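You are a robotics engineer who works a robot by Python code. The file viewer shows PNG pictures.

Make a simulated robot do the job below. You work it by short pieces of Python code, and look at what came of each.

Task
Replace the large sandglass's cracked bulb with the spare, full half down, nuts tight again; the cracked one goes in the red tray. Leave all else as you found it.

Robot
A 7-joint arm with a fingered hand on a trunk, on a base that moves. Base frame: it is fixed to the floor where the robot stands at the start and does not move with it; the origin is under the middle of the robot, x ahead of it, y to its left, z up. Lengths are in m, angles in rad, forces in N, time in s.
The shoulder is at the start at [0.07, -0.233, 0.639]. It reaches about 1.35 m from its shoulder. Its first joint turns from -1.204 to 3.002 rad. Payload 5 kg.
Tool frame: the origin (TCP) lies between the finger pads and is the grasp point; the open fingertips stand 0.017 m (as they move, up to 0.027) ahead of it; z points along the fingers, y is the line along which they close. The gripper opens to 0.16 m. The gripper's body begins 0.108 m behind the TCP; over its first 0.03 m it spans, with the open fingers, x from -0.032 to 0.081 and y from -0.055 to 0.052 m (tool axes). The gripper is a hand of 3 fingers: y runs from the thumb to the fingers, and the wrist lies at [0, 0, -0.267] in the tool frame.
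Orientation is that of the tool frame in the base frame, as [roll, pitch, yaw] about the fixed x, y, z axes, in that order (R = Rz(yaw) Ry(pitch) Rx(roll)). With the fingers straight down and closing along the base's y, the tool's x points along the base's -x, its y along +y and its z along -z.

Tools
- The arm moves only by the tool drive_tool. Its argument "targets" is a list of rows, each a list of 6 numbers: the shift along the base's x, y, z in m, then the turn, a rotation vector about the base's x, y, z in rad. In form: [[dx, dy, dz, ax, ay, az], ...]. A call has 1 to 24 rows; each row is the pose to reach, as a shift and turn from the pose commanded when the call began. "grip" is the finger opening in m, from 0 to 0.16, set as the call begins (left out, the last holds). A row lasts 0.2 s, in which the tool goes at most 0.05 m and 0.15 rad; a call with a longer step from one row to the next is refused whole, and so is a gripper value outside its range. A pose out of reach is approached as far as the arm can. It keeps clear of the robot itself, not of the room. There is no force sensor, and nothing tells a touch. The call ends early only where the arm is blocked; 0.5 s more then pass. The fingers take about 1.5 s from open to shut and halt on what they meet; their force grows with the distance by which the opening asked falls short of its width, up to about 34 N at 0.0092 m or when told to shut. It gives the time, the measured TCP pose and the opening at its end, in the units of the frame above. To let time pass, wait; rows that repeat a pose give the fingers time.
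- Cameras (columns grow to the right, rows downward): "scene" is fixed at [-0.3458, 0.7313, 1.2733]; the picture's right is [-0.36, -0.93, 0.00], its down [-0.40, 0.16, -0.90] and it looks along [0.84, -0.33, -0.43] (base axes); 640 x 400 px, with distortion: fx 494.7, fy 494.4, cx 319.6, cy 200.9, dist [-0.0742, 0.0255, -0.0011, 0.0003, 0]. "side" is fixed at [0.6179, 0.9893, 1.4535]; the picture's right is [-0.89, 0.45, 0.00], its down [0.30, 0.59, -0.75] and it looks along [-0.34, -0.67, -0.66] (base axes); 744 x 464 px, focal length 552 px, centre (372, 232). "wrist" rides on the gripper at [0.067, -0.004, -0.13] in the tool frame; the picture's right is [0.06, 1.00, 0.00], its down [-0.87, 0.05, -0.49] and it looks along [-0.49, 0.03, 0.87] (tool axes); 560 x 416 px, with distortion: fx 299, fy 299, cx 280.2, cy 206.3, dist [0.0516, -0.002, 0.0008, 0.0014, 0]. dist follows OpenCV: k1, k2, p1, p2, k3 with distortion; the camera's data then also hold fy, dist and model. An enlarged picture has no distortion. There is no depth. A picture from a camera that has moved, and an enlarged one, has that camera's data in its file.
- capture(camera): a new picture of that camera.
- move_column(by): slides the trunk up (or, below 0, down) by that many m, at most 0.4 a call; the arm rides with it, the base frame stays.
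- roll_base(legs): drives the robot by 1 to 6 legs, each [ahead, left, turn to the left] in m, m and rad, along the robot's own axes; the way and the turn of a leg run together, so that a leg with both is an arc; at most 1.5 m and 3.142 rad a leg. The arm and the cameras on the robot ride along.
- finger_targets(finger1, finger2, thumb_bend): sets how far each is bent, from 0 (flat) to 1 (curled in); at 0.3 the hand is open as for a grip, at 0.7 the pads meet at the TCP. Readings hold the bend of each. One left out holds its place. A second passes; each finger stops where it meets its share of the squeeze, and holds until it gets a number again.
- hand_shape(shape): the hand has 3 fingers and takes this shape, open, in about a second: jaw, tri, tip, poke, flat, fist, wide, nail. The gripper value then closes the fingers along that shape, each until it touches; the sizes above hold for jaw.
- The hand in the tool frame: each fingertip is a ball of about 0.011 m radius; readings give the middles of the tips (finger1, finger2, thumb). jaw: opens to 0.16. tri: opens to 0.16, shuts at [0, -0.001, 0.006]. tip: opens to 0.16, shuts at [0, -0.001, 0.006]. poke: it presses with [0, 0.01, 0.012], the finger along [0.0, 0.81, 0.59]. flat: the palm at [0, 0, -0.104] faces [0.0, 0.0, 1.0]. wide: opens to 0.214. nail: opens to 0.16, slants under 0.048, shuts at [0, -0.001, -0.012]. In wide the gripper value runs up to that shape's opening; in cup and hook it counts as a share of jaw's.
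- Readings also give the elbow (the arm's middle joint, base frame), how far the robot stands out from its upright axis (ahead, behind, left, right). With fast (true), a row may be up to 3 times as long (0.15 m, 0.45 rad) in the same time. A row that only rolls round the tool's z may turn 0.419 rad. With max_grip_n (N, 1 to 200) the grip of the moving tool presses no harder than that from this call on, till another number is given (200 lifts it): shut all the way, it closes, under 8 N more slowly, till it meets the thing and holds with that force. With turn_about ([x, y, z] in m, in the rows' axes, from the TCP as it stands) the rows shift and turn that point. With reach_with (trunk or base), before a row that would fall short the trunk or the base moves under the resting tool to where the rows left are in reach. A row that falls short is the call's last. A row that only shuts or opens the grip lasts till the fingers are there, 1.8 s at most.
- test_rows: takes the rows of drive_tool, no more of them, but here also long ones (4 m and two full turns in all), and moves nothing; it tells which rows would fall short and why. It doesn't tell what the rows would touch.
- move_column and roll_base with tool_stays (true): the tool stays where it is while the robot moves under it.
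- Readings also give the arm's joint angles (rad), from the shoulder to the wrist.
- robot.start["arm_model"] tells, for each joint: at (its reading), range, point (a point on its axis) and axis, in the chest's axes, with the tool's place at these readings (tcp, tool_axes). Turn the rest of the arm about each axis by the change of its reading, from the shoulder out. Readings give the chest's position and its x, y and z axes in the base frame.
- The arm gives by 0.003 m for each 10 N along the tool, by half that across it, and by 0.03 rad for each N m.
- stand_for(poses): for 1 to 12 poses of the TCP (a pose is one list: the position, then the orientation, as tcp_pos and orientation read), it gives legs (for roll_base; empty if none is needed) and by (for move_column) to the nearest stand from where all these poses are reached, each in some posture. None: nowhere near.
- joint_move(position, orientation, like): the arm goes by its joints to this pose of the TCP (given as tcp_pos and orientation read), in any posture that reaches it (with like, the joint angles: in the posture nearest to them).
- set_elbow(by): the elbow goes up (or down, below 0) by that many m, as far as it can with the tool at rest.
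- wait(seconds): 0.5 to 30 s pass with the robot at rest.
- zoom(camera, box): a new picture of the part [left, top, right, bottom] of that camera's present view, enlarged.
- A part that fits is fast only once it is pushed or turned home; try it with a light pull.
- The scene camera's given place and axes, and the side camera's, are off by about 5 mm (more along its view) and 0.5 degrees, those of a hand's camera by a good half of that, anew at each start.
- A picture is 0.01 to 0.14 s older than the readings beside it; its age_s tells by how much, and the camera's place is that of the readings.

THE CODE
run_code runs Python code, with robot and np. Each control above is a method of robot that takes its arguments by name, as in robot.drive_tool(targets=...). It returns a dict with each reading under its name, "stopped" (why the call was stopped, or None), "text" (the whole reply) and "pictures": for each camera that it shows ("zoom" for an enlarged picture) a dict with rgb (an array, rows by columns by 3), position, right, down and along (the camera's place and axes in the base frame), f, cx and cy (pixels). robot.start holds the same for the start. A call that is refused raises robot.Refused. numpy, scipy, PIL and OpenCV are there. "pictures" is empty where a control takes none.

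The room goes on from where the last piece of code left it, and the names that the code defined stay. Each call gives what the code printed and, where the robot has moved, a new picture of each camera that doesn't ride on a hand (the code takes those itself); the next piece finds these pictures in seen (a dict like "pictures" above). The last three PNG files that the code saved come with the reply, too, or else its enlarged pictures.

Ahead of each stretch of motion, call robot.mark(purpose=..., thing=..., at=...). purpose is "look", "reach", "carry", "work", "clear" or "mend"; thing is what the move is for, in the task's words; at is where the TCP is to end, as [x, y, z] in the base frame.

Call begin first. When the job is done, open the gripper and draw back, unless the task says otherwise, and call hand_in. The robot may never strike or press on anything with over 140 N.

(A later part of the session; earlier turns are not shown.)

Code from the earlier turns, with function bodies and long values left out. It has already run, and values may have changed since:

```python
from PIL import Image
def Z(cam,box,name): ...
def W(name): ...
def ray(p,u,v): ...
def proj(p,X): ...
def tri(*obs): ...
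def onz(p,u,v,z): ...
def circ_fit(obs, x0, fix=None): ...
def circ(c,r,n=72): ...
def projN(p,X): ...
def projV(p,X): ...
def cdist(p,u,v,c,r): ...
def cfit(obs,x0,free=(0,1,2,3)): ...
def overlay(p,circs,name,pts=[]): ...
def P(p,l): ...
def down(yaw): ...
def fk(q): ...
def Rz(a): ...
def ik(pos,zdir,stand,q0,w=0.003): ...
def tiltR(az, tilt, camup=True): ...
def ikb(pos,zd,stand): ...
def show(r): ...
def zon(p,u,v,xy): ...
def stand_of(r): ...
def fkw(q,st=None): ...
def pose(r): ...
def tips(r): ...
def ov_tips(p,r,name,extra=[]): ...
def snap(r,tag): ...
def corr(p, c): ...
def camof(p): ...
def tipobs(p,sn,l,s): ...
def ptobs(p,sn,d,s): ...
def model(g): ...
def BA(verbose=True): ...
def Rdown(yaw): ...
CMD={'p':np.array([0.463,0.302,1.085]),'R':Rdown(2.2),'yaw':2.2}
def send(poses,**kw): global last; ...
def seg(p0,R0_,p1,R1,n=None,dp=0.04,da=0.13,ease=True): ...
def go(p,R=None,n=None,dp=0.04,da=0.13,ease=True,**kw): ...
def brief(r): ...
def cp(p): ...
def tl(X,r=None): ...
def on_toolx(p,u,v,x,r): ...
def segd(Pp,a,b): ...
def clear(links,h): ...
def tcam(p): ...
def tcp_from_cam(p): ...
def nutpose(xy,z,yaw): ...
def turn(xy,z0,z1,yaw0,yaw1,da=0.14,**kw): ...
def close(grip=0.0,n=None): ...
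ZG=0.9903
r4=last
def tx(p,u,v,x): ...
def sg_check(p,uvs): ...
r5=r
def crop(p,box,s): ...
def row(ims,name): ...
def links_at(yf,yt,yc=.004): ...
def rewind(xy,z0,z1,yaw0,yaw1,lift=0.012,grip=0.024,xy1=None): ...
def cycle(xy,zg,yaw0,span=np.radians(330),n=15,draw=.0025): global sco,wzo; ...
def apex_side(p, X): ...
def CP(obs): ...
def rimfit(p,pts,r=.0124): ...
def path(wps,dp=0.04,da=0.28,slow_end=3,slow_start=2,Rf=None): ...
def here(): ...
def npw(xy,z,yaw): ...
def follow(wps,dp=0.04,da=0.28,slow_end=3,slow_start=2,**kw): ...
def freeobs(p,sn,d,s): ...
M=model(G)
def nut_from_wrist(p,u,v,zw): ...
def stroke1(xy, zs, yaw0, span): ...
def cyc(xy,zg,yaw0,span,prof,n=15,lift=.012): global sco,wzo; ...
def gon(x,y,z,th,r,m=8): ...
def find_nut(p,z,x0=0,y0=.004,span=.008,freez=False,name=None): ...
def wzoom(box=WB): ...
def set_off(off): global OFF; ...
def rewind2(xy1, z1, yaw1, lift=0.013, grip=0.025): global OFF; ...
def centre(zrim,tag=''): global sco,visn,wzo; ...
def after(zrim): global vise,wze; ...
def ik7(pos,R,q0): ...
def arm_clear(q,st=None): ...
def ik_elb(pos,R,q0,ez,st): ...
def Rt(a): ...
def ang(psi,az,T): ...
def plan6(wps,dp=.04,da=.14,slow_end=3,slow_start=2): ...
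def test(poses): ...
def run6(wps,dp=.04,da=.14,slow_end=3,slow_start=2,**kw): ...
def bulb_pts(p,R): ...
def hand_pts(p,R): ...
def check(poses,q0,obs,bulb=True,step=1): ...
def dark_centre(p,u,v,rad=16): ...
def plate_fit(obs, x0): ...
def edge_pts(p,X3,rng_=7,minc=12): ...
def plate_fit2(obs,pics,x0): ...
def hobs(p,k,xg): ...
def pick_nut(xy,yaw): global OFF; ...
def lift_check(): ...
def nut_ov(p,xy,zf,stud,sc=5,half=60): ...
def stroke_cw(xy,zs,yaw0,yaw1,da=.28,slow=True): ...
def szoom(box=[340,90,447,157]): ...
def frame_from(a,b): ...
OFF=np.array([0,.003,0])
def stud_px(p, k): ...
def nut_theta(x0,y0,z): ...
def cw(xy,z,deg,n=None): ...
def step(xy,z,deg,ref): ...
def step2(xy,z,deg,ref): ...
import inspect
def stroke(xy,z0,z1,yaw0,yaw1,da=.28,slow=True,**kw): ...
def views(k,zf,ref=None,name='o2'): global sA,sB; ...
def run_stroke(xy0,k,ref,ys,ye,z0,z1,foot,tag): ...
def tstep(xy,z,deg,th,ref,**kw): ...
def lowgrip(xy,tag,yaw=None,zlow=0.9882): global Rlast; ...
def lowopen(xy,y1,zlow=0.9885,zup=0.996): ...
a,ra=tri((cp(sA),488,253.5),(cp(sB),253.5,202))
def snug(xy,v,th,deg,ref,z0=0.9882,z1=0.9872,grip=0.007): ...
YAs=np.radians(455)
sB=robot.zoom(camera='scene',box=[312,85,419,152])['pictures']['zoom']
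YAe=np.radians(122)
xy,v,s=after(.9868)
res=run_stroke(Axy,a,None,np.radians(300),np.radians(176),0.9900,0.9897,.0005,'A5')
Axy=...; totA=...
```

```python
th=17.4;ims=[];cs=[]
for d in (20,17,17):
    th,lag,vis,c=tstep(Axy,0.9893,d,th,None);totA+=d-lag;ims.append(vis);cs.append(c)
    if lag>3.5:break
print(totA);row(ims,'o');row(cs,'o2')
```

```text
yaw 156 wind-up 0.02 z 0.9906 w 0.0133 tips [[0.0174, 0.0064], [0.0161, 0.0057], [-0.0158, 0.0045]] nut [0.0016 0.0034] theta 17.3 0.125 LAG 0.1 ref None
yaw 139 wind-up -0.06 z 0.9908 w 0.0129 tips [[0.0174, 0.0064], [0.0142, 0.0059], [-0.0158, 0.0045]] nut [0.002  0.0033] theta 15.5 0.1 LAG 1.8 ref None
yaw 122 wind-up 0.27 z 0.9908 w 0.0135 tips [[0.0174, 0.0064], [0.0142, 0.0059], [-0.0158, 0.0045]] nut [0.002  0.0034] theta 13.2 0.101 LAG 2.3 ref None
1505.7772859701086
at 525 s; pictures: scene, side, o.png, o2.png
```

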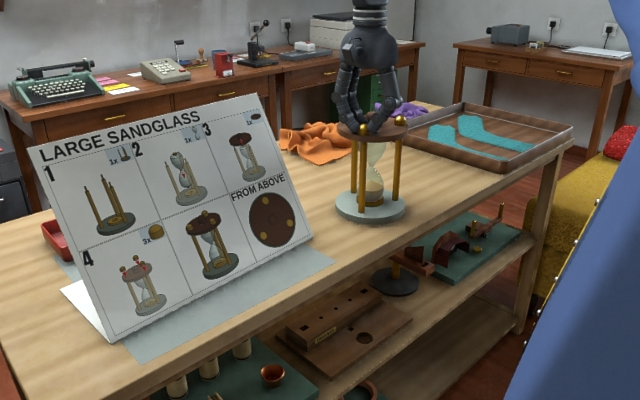

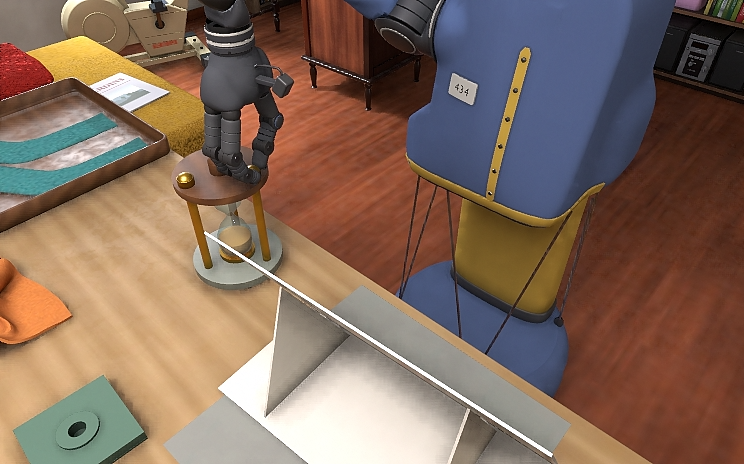

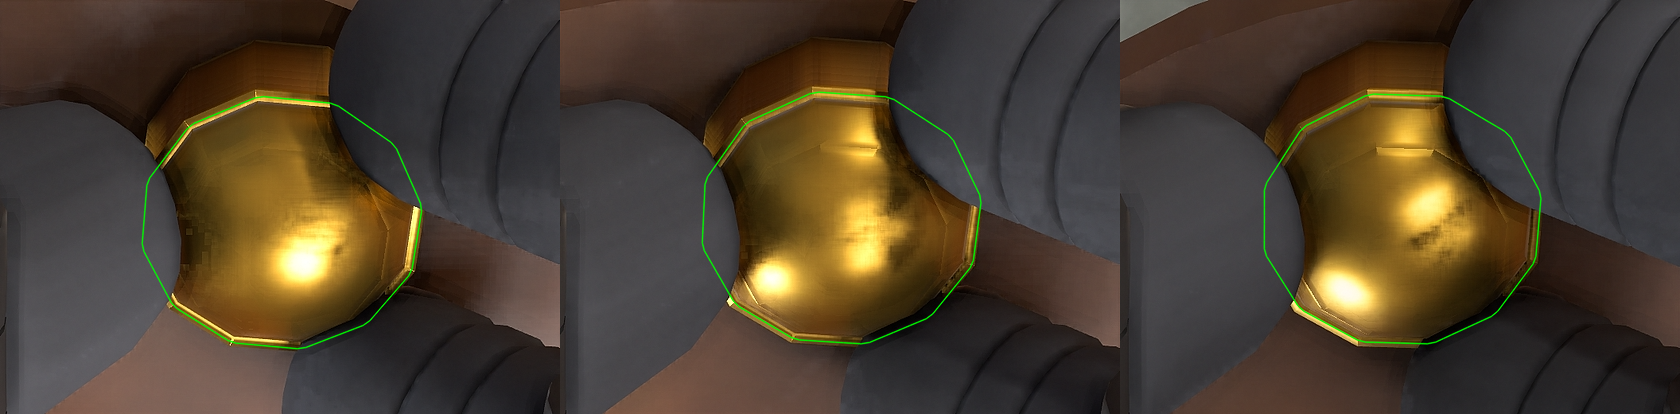

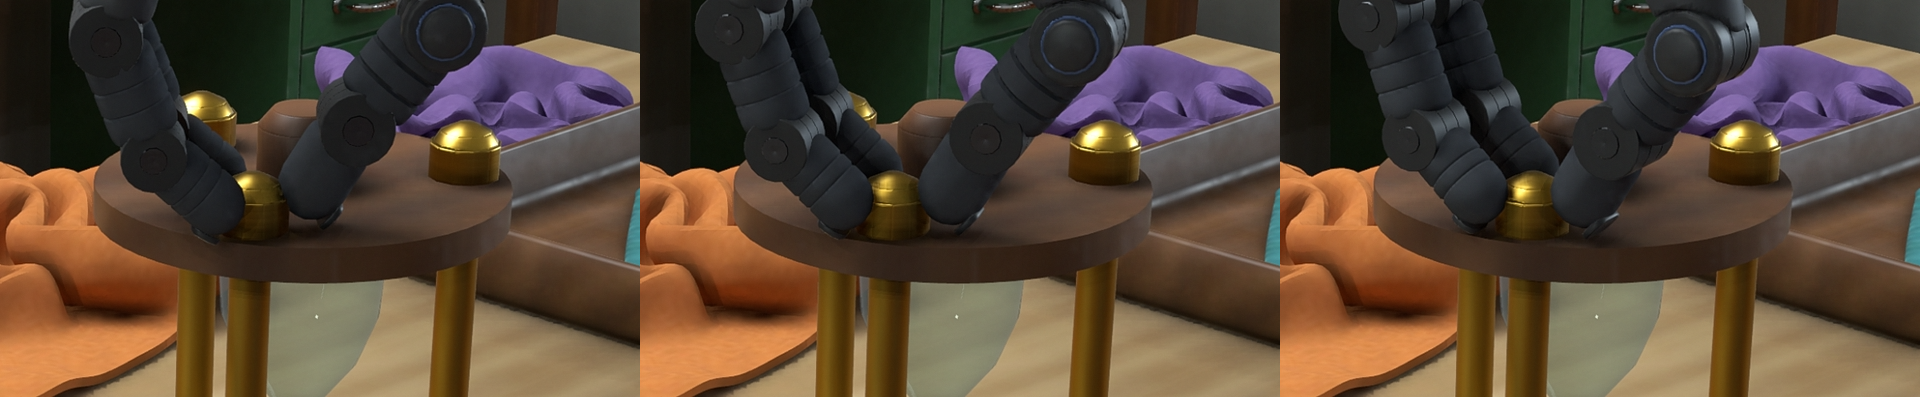

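```python
r=lowopen(np.array([0.4755,0.3047]),np.radians(178),zlow=0.9884)
xy,v,s=centre(0.9834,'A');th=np.degrees(v[2]);print(th);vn=visn;c0=Image.fromarray(sco['rgb'])
if abs(v[0])<.0016 and abs(v[1]-.0036)<.0016:
    Axy=xy.copy()
    th,lag,vis,c=snug(Axy,v,th,22,None);ims=[vn,vis];cs=[c0,c]
    if lag<8:
        th,lag,vis,c=tstep(Axy,0.9872,16,th,None);ims.append(vis);cs.append(c)
    row(ims,'o');row(cs,'o2')
else: vn.save('o.png')
```

```text
t 527.4 tcp [0.4759, 0.2993, 0.9895] cmd [0.4754 0.3011 0.9884] ori [-3.138, 0.0, 3.104] w 0.0261 tips [[0.0152, 0.0234, 0.0061], [-0.0153, 0.0231, 0.0055], [-0.0002, -0.0241, 0.004]] q [2.517, 0.553, -2.108, 2.103, -1.194, 0.675, 1.908] 
A nut in hand [0.0006 0.0035 0.1494 0.005 ] 0.335 centre [0.4749 0.3046]
8.560369630508617
yaw 156 wind-up 0.02 z 0.9895 w 0.0137 tips [[0.0128, 0.0051], [0.0158, 0.0055], [-0.0123, 0.0007]] nut [-0.0006  0.0045] theta 25.0 0.076 LAG 13.5 ref None
at 531 s; pictures: scene, side, o.png, o2.png
```

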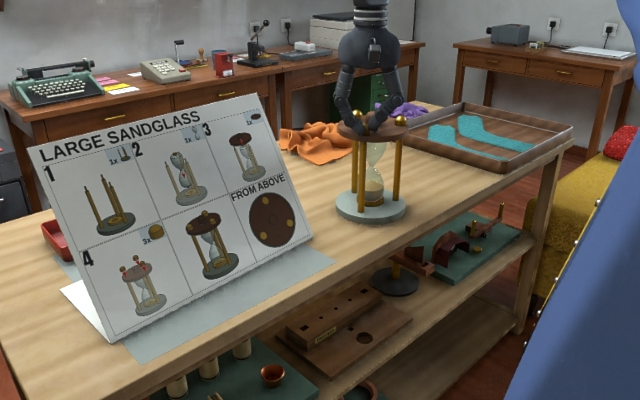

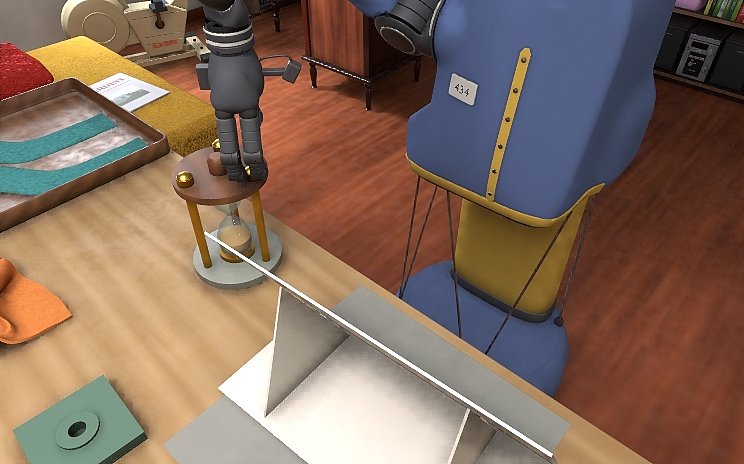

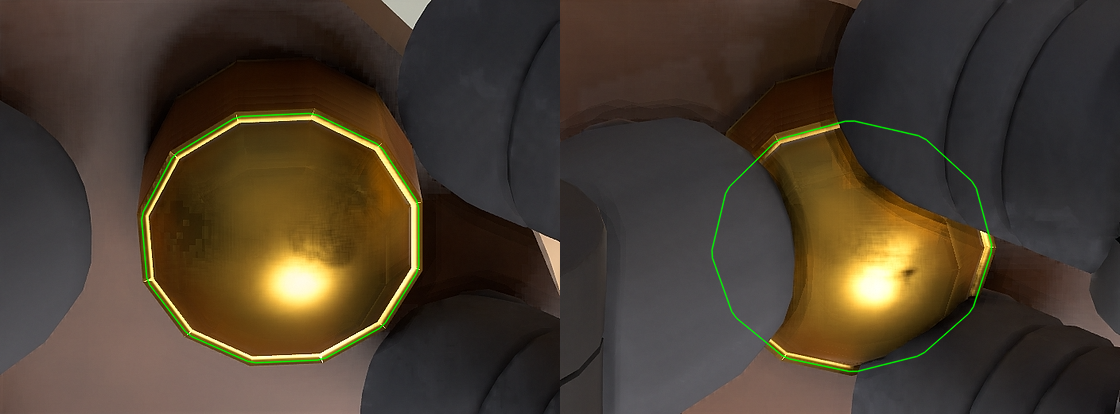

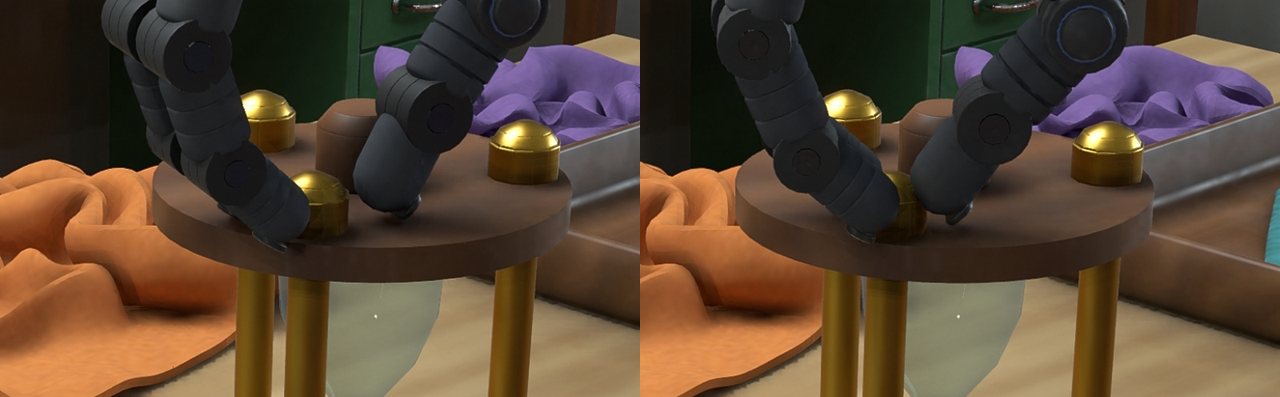

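```python
r=lowopen(Axy,np.radians(172),zlow=0.9886)
xy,v,s=centre(0.9834,'A');th=np.degrees(v[2]);print(th,'phi mod 30',(th-172-15.8)%30);vn=visn;c0=Image.fromarray(sco['rgb'])
def snug2(xy,v,th,deg,ref,z0=0.9882,z1=0.9878):
    set_off([v[0]*.5,(v[1]+.0035)/2]);y0=CMD['yaw'];n=int(np.ceil(deg/7.5))
    r=close(0.010,200);brief(r)
    r=send([nutpose(xy,z0,y0)]+[nutpose(xy,z0+(z1-z0)*(i+1)/n,y0-np.radians(deg)*(i+1)/n) for i in range(n)],grip=0.005);CMD['yaw']=y0-np.radians(deg)
    v,s,vis=nut_theta(.0005,OFF[1],.006);t1=np.degrees(v[2]);lag=(th-t1+4)%30-4
    c=robot.zoom(camera='scene',box=[322,95,429,162])['pictures']['zoom']
    ry=np.degrees(r['orientation'][2]);dy=(ry-np.degrees(CMD['yaw'])+180)%360-180
    print('yaw',round(np.degrees(CMD['yaw'])),'wind-up',round(dy,2),'z',r['tcp_pos'][2],'w',r['width'],'tips',[t[1:] for t in r['fingertips']],'nut',v[:2],'theta',round(t1,1),s,'LAG',round(lag,1))
    return t1,lag,vis,Image.fromarray(c['rgb'])
if abs(v[0])<.0016 and abs(v[1]-.0036)<.0016:
    Axy=xy.copy()
    th,lag,vis,c=snug2(Axy,v,th,20,None);ims=[vn,vis];cs=[c0,c]
    if lag<7:
        th,lag,vis,c=tstep(Axy,0.9875,15,th,None);ims.append(vis);cs.append(c)
    row(ims,'o');row(cs,'o2')
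else: vn.save('o.png')
```

```text
t 533.1 tcp [0.4748, 0.2995, 0.9886] cmd [0.4744 0.301  0.9886] ori [3.139, 0.0, 3.0] w 0.0255 tips [[0.016, 0.0231, 0.006], [-0.0151, 0.0222, 0.0059], [0.0, -0.0238, 0.0046]] q [2.506, 0.562, -2.094, 2.107, -1.201, 0.67, 2.016] 
A nut in hand [-0.0013  0.0038  0.1901  0.0052] 0.319 centre [0.4762 0.3046]
10.890534283008668 phi mod 30 3.090534283008651
t 534.0 tcp [0.4747, 0.2995, 0.9882] cmd [0.4744 0.301  0.9886] ori [3.139, 0.0, 3.0] w 0.0161 tips [[0.0152, 0.0156, 0.0051], [-0.0147, 0.019, 0.0056], [-0.0006, -0.0178, 0.004]] q [2.506, 0.562, -2.094, 2.107, -1.201, 0.67, 2.016] 
yaw 152 wind-up 0.64 z 0.9907 w 0.012 tips [[0.0031, 0.0025], [0.019, 0.0056], [-0.0088, -0.0004]] nut [-0.0006  0.0041] theta 2.0 0.041 LAG 8.9
at 536 s; pictures: scene, side, o.png, o2.png
```

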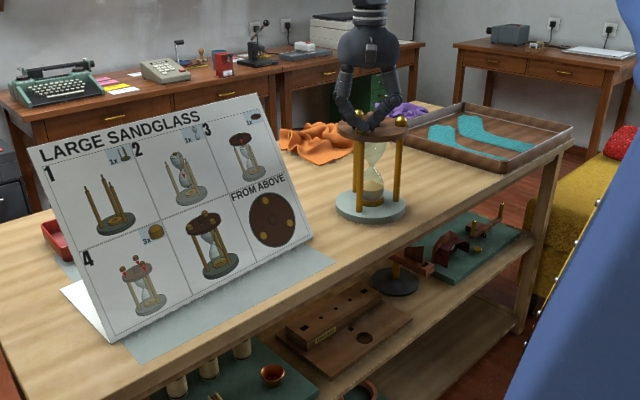

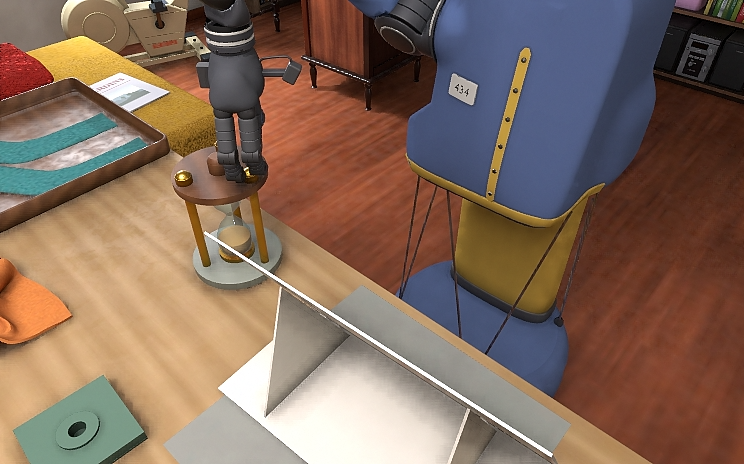

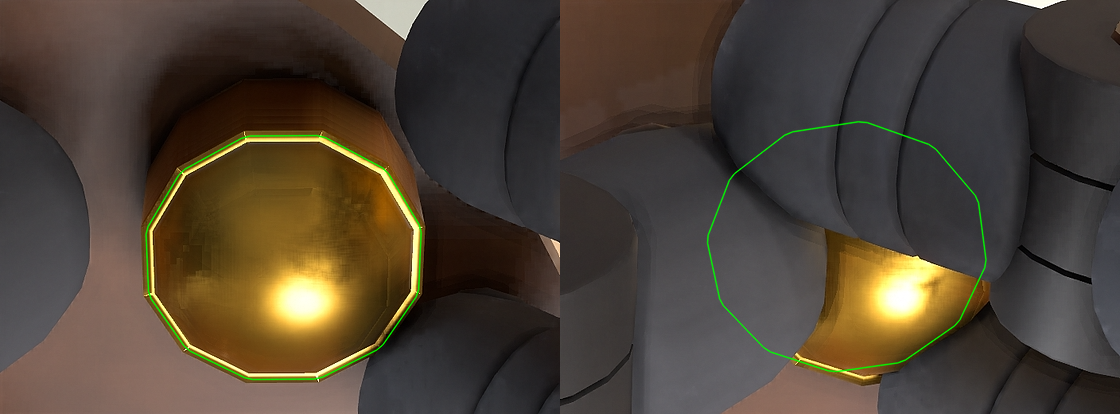

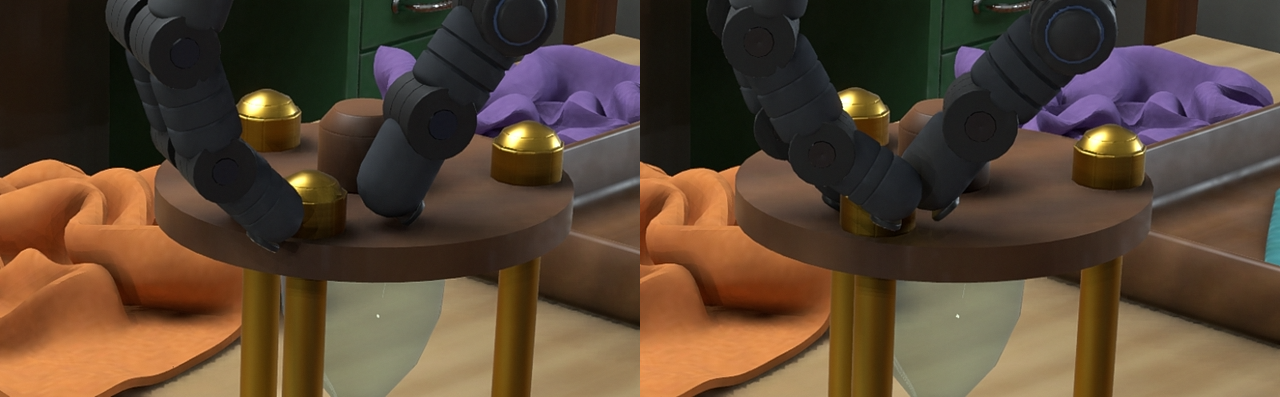

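```python
robot.mark(purpose='mend',thing='third nut',at=[float(Axy[0]),float(Axy[1]),1.0])
y0=CMD['yaw'];xy0=set_off([0.0,0.0036]);y1=np.radians(172)
ps=[nutpose(xy0,0.9912,y0),nutpose(xy0,0.993,y0),nutpose(xy0,0.996,y0),nutpose(xy0,0.999,y0+(y1-y0)*.3),nutpose(xy0,1.0,y0+(y1-y0)*.7),nutpose(xy0,1.0,y1)]
r=send(ps,grip=0.025,fast=True);CMD['yaw']=y1;brief(r)
wz=wzoom([230,125,340,220]);v,s,vis=find_nut(wz,CMD['p'][2]-0.9834);print(v,s,np.degrees(v[2]),'phi mod 30',(np.degrees(v[2])-172-15.8)%30)
Axy=(CMD['p']+CMD['R']@[v[0],v[1],0])[:2];print(Axy);vis.save('o.png')
sA=Z('side',[165,120,289,215],'s1');sB=Z('scene',[322,95,429,162],'s2')
```

```text
t 537.8 tcp [0.4753, 0.3011, 1.0016] cmd [0.4751 0.3013 1.    ] ori [3.138, -0.001, 3.001] w 0.0247 tips [[0.0149, 0.0232, 0.0057], [-0.0148, 0.0227, 0.0054], [-0.0005, -0.0229, 0.0049]] q [2.527, 0.553, -2.101, 2.093, -1.203, 0.693, 2.004] 
[-0.0038  0.0055  0.3616  0.0166] 0.287 20.71949515582138 phi mod 30 12.91949515582138
[0.4796 0.3062]
at 538 s; pictures: scene, side, o.png, s1.png, s2.png
```

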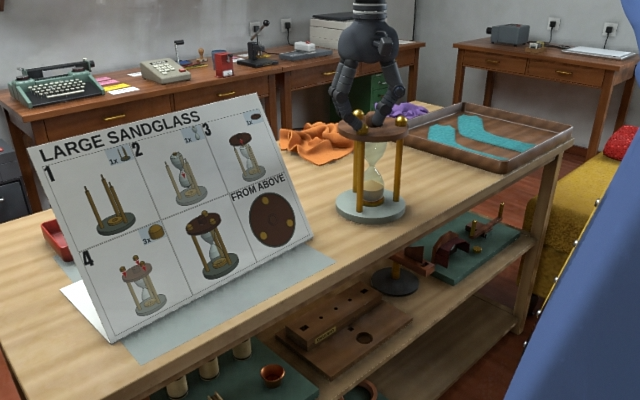

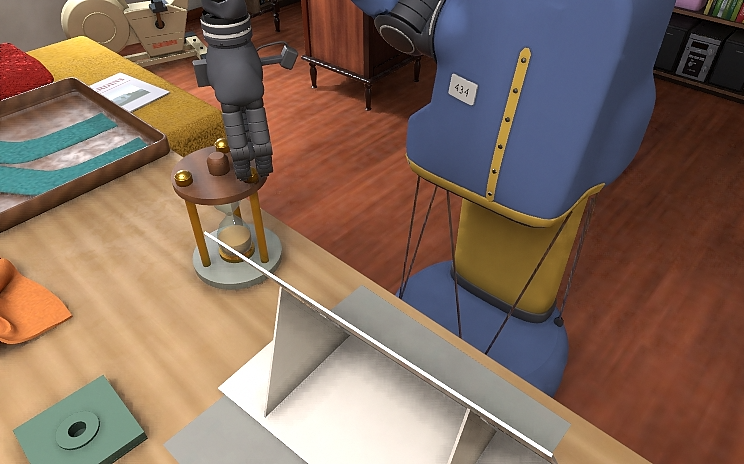

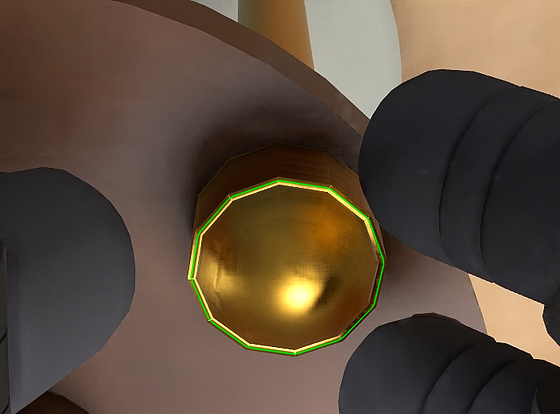

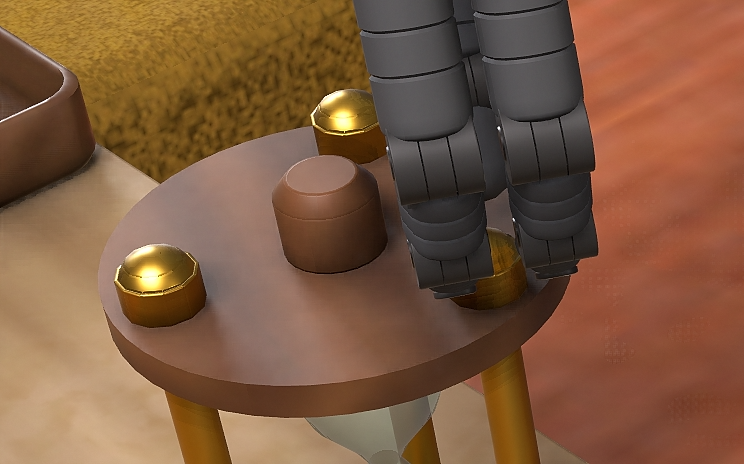

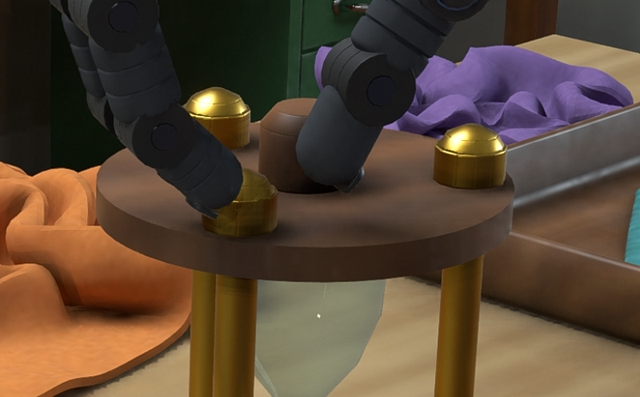

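```python
import linecache
pre=inspect.getsourcefile(send) or send.__code__.co_filename
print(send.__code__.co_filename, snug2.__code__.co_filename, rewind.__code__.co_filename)
stem=''.join(ch for ch in send.__code__.co_filename if not ch.isdigit())
mine=[k for k in linecache.cache if ''.join(ch for ch in k if not ch.isdigit())==stem]
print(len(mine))
n=0
for k in mine:
    src=''.join(linecache.cache[k][2])
    if "purpose='work'" in src and n<4:
        n+=1;print('-----',k);print(src[:1800])
```

```text
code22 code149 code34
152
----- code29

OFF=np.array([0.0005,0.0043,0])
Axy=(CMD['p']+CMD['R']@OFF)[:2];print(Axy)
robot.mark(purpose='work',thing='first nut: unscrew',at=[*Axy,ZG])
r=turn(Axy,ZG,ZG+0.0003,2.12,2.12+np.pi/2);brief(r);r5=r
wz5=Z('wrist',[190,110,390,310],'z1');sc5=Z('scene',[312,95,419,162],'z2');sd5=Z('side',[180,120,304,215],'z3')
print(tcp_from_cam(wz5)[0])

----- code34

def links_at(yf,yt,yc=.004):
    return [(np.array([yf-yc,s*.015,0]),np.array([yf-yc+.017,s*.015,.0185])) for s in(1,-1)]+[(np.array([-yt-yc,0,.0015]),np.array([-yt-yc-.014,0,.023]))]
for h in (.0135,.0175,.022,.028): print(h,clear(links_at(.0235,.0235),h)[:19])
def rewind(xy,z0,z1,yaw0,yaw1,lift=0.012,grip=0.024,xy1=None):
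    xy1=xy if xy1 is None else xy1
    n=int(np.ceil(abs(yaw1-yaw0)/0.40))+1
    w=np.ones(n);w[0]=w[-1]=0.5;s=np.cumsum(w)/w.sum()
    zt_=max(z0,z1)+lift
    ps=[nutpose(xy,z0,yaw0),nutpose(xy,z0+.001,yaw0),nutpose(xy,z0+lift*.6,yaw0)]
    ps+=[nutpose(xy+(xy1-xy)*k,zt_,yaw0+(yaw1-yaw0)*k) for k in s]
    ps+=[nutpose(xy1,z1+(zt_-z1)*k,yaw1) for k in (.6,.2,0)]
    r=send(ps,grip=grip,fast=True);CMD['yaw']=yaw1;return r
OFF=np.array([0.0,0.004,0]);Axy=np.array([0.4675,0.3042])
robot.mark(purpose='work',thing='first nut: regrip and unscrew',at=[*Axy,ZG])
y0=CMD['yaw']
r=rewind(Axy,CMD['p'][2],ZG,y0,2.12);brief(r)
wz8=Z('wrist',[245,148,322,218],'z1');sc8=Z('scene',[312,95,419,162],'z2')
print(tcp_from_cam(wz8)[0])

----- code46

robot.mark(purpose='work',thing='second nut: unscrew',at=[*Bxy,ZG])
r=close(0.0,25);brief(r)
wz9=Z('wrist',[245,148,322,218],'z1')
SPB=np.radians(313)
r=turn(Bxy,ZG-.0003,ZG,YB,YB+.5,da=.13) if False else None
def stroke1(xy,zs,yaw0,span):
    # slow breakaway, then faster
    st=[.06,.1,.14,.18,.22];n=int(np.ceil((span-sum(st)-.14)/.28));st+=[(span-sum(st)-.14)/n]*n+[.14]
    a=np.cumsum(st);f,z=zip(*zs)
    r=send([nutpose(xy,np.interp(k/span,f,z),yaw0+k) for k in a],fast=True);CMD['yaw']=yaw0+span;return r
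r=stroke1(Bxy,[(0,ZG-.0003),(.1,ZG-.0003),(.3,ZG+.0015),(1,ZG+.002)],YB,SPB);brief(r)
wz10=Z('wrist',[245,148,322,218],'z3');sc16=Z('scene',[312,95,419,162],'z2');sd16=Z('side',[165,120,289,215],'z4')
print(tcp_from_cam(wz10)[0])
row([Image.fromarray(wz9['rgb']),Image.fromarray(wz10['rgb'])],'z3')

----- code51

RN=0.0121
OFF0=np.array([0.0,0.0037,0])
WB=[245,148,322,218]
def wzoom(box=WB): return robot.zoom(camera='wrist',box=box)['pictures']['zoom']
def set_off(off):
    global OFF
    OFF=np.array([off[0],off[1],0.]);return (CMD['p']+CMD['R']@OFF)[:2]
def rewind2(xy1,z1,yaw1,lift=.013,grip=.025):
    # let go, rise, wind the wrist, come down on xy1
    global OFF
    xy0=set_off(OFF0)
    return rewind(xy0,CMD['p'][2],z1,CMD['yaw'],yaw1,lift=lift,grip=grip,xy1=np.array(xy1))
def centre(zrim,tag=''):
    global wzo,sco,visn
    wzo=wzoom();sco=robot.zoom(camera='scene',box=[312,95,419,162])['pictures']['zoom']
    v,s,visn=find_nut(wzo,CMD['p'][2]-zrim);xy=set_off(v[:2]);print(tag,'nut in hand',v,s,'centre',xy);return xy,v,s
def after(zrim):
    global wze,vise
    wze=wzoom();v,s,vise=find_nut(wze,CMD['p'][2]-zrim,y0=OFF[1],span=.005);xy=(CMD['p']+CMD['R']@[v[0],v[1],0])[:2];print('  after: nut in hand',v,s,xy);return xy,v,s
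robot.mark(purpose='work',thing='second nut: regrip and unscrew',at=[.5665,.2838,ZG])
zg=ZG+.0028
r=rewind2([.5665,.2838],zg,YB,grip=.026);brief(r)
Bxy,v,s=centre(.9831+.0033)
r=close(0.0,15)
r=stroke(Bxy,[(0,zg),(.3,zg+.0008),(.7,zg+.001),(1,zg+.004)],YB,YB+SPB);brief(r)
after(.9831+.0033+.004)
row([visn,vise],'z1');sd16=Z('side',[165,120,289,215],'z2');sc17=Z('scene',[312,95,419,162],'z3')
at 538 s; pictures: none, as the robot has not moved
```

```python
print(ZG)
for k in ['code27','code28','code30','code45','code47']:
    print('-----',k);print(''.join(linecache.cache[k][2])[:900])
ims=[]
for nm,z in (('wz9',.0065),('wz10',.0065)):
    p=globals()[nm];v,s,vis=find_nut(p,z,span=.004);print(nm,v,np.degrees(v[2]),s);ims.append(vis)
row(ims,'o')
```

```text
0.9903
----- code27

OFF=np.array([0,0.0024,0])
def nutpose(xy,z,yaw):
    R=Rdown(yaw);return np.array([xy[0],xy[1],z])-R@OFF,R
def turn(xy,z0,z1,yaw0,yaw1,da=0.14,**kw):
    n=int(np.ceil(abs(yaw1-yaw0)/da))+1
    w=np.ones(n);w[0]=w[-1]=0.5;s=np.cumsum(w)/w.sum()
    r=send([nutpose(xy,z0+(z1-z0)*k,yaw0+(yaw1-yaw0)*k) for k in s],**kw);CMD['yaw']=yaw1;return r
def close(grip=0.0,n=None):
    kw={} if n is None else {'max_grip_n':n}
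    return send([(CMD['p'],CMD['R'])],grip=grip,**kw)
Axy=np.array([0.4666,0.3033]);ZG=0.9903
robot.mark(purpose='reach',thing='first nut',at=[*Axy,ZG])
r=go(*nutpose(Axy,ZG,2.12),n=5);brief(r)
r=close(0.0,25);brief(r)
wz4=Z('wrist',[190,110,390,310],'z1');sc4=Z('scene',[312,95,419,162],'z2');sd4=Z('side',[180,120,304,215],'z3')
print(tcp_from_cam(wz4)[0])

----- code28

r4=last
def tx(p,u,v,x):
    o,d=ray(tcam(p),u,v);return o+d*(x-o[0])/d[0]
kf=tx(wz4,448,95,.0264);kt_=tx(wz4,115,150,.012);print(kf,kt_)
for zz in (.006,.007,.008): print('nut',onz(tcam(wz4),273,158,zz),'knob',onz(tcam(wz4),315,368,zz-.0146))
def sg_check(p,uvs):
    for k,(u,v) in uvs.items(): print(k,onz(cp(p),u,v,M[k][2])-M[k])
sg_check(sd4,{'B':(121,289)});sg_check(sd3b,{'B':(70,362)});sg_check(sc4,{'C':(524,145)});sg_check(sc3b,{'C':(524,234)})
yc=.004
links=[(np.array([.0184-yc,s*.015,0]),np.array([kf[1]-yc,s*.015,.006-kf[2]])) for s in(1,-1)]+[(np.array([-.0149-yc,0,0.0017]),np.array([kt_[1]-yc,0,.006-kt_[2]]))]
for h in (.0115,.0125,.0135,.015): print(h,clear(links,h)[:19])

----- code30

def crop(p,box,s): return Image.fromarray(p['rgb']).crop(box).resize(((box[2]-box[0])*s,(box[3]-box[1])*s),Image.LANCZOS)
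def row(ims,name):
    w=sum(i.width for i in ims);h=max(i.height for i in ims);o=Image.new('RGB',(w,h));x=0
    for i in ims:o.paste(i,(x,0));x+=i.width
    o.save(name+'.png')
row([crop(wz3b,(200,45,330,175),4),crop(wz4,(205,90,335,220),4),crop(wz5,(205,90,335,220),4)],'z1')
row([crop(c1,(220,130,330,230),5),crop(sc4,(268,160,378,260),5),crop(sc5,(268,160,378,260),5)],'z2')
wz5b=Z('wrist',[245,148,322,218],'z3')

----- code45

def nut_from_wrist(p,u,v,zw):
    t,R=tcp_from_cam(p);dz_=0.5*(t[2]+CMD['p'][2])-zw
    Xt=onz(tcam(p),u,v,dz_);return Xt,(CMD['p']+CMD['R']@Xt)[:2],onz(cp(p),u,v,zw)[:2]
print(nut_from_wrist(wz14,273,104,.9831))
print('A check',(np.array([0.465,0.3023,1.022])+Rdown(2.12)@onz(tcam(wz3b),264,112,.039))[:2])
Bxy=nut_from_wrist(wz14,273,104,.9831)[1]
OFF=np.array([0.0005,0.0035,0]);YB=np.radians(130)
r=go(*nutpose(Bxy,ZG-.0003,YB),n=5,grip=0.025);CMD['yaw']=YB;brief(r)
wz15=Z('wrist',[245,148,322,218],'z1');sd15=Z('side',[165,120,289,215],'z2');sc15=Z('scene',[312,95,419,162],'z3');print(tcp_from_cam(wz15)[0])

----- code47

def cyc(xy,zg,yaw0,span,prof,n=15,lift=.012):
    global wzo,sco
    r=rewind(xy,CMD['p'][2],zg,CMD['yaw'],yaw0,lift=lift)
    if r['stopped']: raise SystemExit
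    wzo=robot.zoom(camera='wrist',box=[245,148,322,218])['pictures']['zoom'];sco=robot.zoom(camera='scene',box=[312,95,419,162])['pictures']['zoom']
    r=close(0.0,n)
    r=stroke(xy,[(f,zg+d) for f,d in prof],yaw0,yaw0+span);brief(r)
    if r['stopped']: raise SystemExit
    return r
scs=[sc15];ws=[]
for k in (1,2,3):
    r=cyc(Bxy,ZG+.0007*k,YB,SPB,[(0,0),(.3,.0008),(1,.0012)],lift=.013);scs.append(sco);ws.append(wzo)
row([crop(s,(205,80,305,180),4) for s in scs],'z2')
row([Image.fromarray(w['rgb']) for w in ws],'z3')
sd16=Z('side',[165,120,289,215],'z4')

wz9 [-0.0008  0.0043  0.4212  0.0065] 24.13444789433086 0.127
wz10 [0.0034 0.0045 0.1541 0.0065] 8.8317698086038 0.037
at 538 s; pictures: o.png
```

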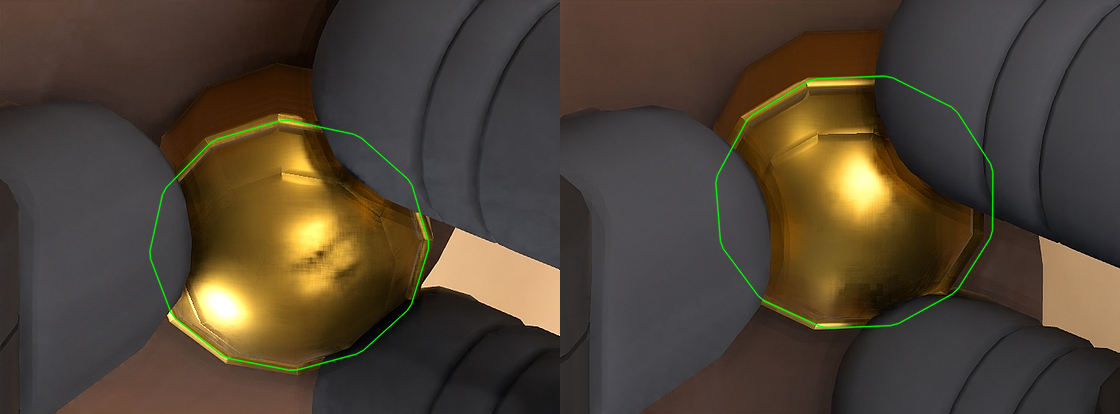

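```python
ims=[]
for nm,z in (('wz4',.007),('wz5',.007),('wz5b',.007)):
    p=globals()[nm];v,s,vis=find_nut(p,z,span=.004);print(nm,p['f'],v,np.degrees(v[2]),s)
    if nm!='wz5b':
        u,w_=proj(tcam(p),[v[0],v[1],z]);vis=vis.crop((int(u)-80,int(w_)-80,int(u)+80,int(w_)+80)).resize((480,480),Image.LANCZOS)
    ims.append(vis)
row(ims,'o')
print(r4['fingertips'],r4['width'],r4['tcp_pos'],r5['fingertips'],r5['width'],r5['tcp_pos'])
```

```text
wz4 622.1 [0.0011 0.0046 0.2834 0.007 ] 16.23691658537305 0.048
wz5 622.1 [0.0021 0.0031 0.4236 0.007 ] 24.270589402211336 0.072
wz5b 1769.5 [0.0021 0.0031 0.4271 0.007 ] 24.47055263683123 0.112
[[0.0148, 0.0185, 0.0062], [-0.0152, 0.0183, 0.0058], [-0.0001, -0.0149, 0.0043]] 0.0135 [0.464, 0.3014, 0.9904] [[0.0149, 0.0167, 0.0059], [-0.0155, 0.0146, 0.0054], [0.0001, -0.0159, 0.0039]] 0.0127 [0.4711, 0.3013, 0.9941]
at 538 s; pictures: o.png
```

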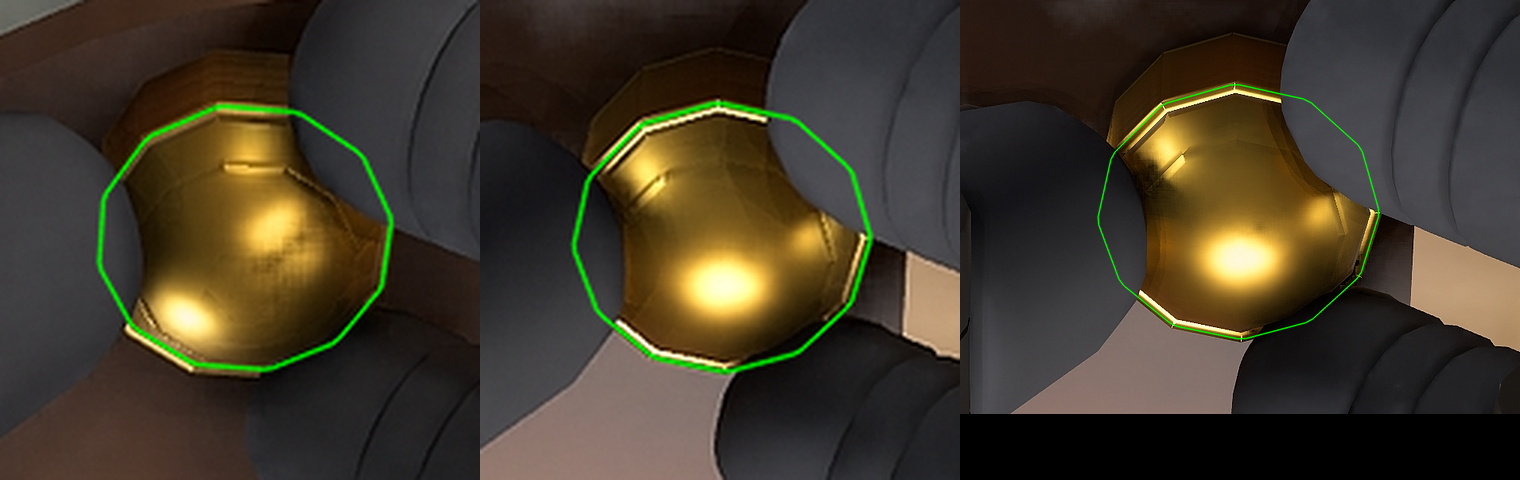

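```python
robot.mark(purpose='work',thing='third nut',at=[float(Axy[0]),float(Axy[1]),0.988])
set_off([0.0002,0.0036]);Y=np.radians(168)
r=send([nutpose(Axy,0.999,np.radians(170))]+[nutpose(Axy,z,Y) for z in (0.995,0.9905,0.9886)]);CMD['yaw']=Y;brief(r)
xy,v,s=centre(0.9834,'A');th=np.degrees(v[2]);th_open=th;print(th,'phi mod 30',(th-168-15.8)%30);vn=visn;c0=sco
sd0=robot.zoom(camera='side',box=[165,120,289,215])['pictures']['zoom']
if -.0002<v[0]<.0018 and abs(v[1]-.0036)<.0012:
    Axy=xy.copy()
    th,lag,vis,c=snug2(Axy,v,th,16,None)
    row([vn,vis],'o');row([Image.fromarray(c0['rgb']),c],'o2')
else: vn.save('o.png')
```

```text
t 538.9 tcp [0.4792, 0.3033, 0.99] cmd [0.4791 0.3026 0.9886] ori [3.141, -0.005, 2.935] w 0.0247 tips [[0.0149, 0.0232, 0.0057], [-0.0148, 0.0227, 0.0054], [-0.0005, -0.0229, 0.0049]] q [2.505, 0.557, -2.1, 2.093, -1.203, 0.674, 2.068] 
A nut in hand [0.0004 0.004  0.299  0.0052] 0.294 centre [0.4795 0.3066]
17.13371134219194 phi mod 30 13.333711342191918
t 540.2 tcp [0.4793, 0.3036, 0.99] cmd [0.4791 0.3026 0.9886] ori [3.139, -0.004, 2.933] w 0.015 tips [[0.0148, 0.0173, 0.0058], [-0.0153, 0.0166, 0.0056], [-0.0011, -0.0165, 0.0028]] q [2.505, 0.557, -2.098, 2.093, -1.203, 0.672, 2.07] 
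yaw 152 wind-up 0.12 z 0.9921 w 0.0129 tips [[0.0131, 0.0051], [0.0166, 0.0056], [-0.0136, 0.0028]] nut [0.0013 0.0035] theta 0.6 0.055 LAG 16.5
at 541 s; pictures: scene, side, o.png, o2.png
```

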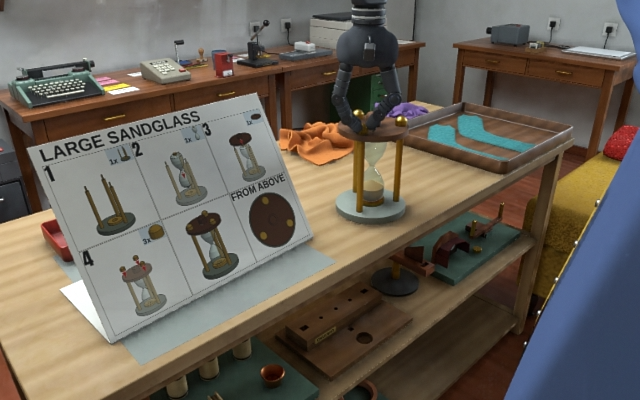

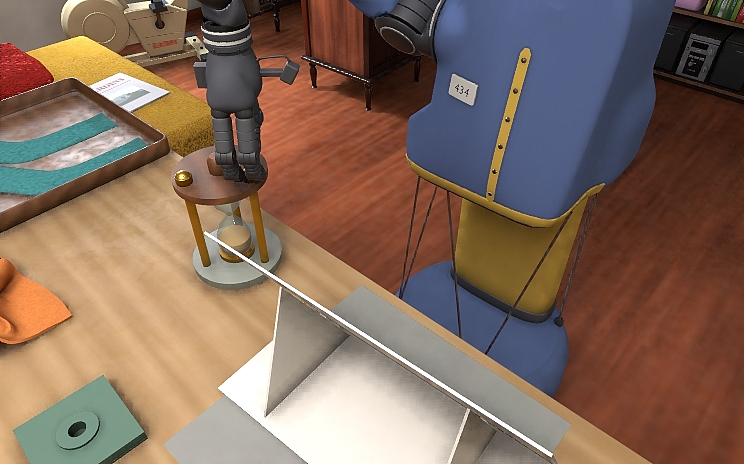

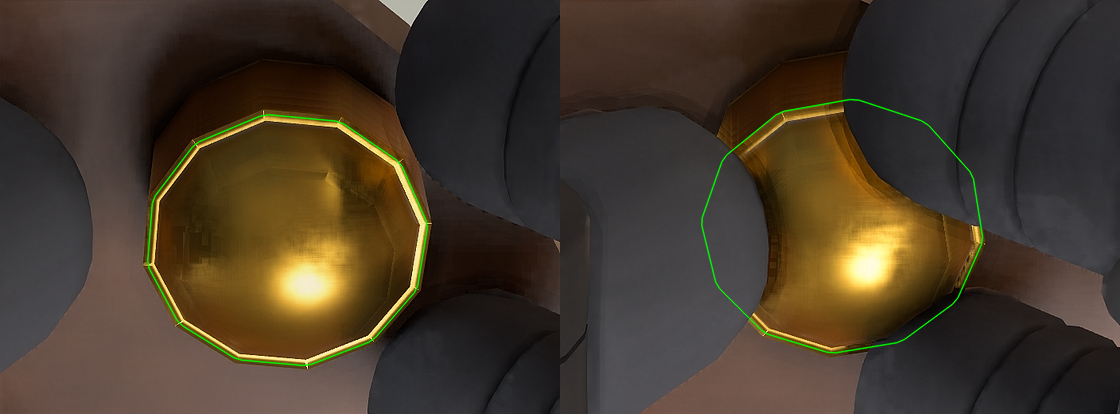

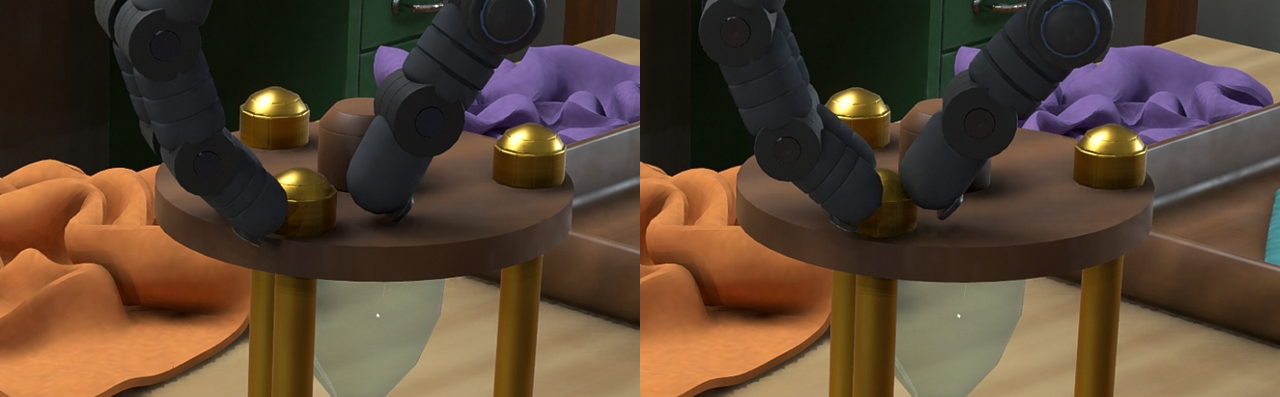

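```python
END=[0.42,0.17,1.12]
robot.mark(purpose='clear',thing='large sandglass',at=END)
y0=CMD['yaw'];xy0=set_off([0.0,0.0036])
r=send([nutpose(xy0,z,y0) for z in (0.9915,0.993,0.997,1.008,1.026)],grip=0.026);brief(r)
p=CMD['p'].copy()
r=follow([[p[0]-.006,p[1]-.01,1.07,y0+.05],[*END,np.radians(185)]],slow_start=0,grip=0.09);brief(r)
sA=Z('side',[150,120,320,300],'s1');sB=Z('scene',[300,100,450,230],'s2');sC=Z('scene',[322,95,429,162],'s3')
```

```text
t 543.0 tcp [0.4749, 0.302, 1.0257] cmd [0.478  0.3032 1.026 ] ori [3.138, -0.004, 2.654] w 0.0265 tips [[0.0151, 0.023, 0.0068], [-0.0148, 0.024, 0.0065], [0.0006, -0.0242, 0.0048]] q [2.538, 0.555, -2.072, 2.059, -1.25, 0.728, 2.316] 
t 544.8 tcp [0.4223, 0.1697, 1.1203] cmd [0.42 0.17 1.12] ori [3.139, -0.004, -3.062] w 0.0901 tips [[0.015, 0.0547, 0.0072], [-0.0145, 0.0547, 0.0057], [-0.0001, -0.0567, 0.0052]] q [2.826, 0.717, -2.135, 2.164, -1.407, 0.922, 1.58]
at 545 s; pictures: scene, side, s1.png, s2.png, s3.png
```

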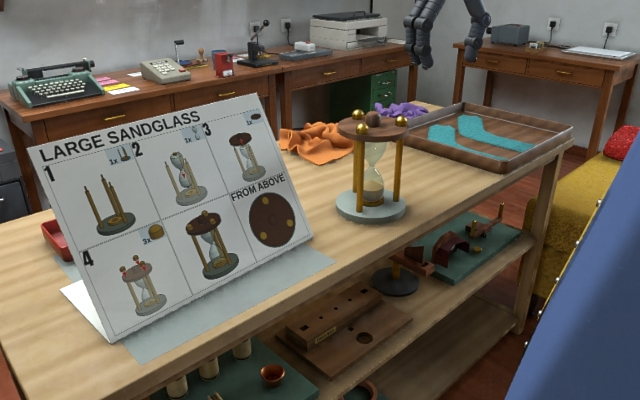

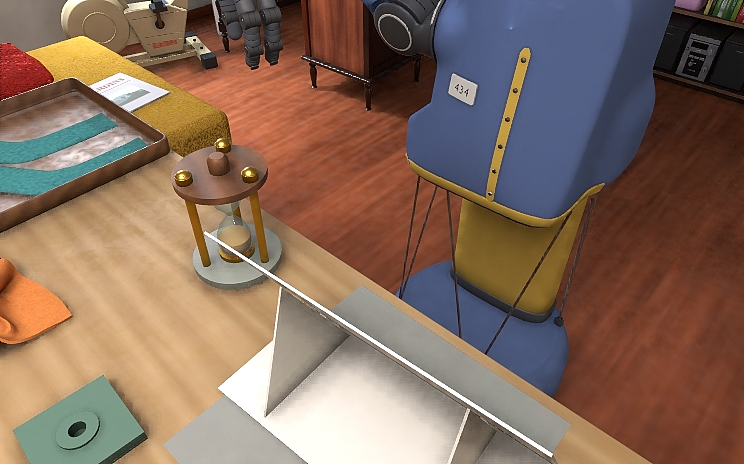

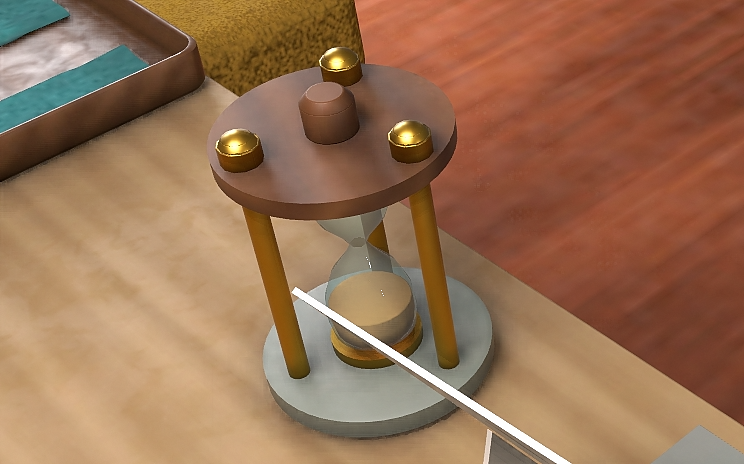

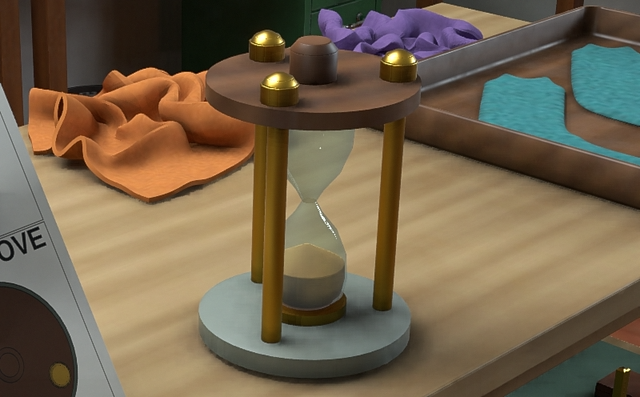

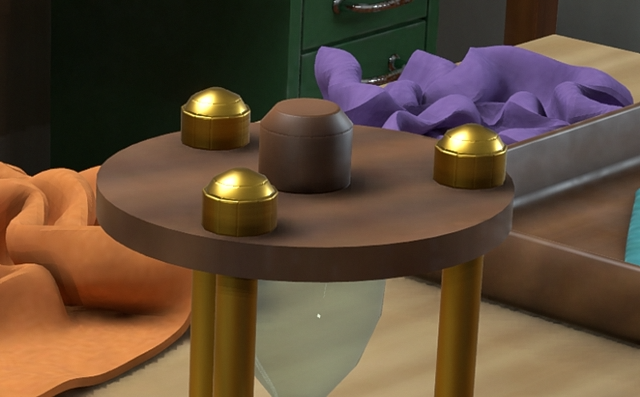

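```python
st=robot.start['pictures']
row([Image.fromarray(st['scene']['rgb']),Image.fromarray(seen['scene']['rgb'])],'c1')
row([Image.fromarray(st['side']['rgb']),Image.fromarray(seen['side']['rgb'])],'c2')
sd=robot.zoom(camera='side',box=[165,120,289,215])['pictures']['zoom']
now={k:onz(cp(sC),u,v,.9834) for k,(u,v) in {'A':(240,193),'B':(215.5,109),'C':(470,148)}.items()}
print(now);print({k:M[k] for k in 'ABC'})
P0=np.array([M[k][:2] for k in 'ABC']);P1=np.array([now[k][:2] for k in 'ABC'])
d0=P0-P0.mean(0);d1=P1-P1.mean(0)
print('shift',P1.mean(0)-P0.mean(0),'turn',np.degrees(np.arctan2((d0[:,0]*d1[:,1]-d0[:,1]*d1[:,0]).sum(),(d0*d1).sum())))
t=Z('scene',[20,190,130,280],'c3')
```

```text
{'A': array([0.478 , 0.3061, 0.9834]), 'B': array([0.5711, 0.2703, 0.9834]), 'C': array([0.4941, 0.2098, 0.9834])}
{'A': array([0.4669, 0.3033, 0.9831]), 'B': array([0.5619, 0.2814, 0.9831]), 'C': array([0.4955, 0.21  , 0.9831])}
shift [ 0.0063 -0.0028] turn -8.194785237722972
at 545 s; pictures: c1.png, c2.png, c3.png
```

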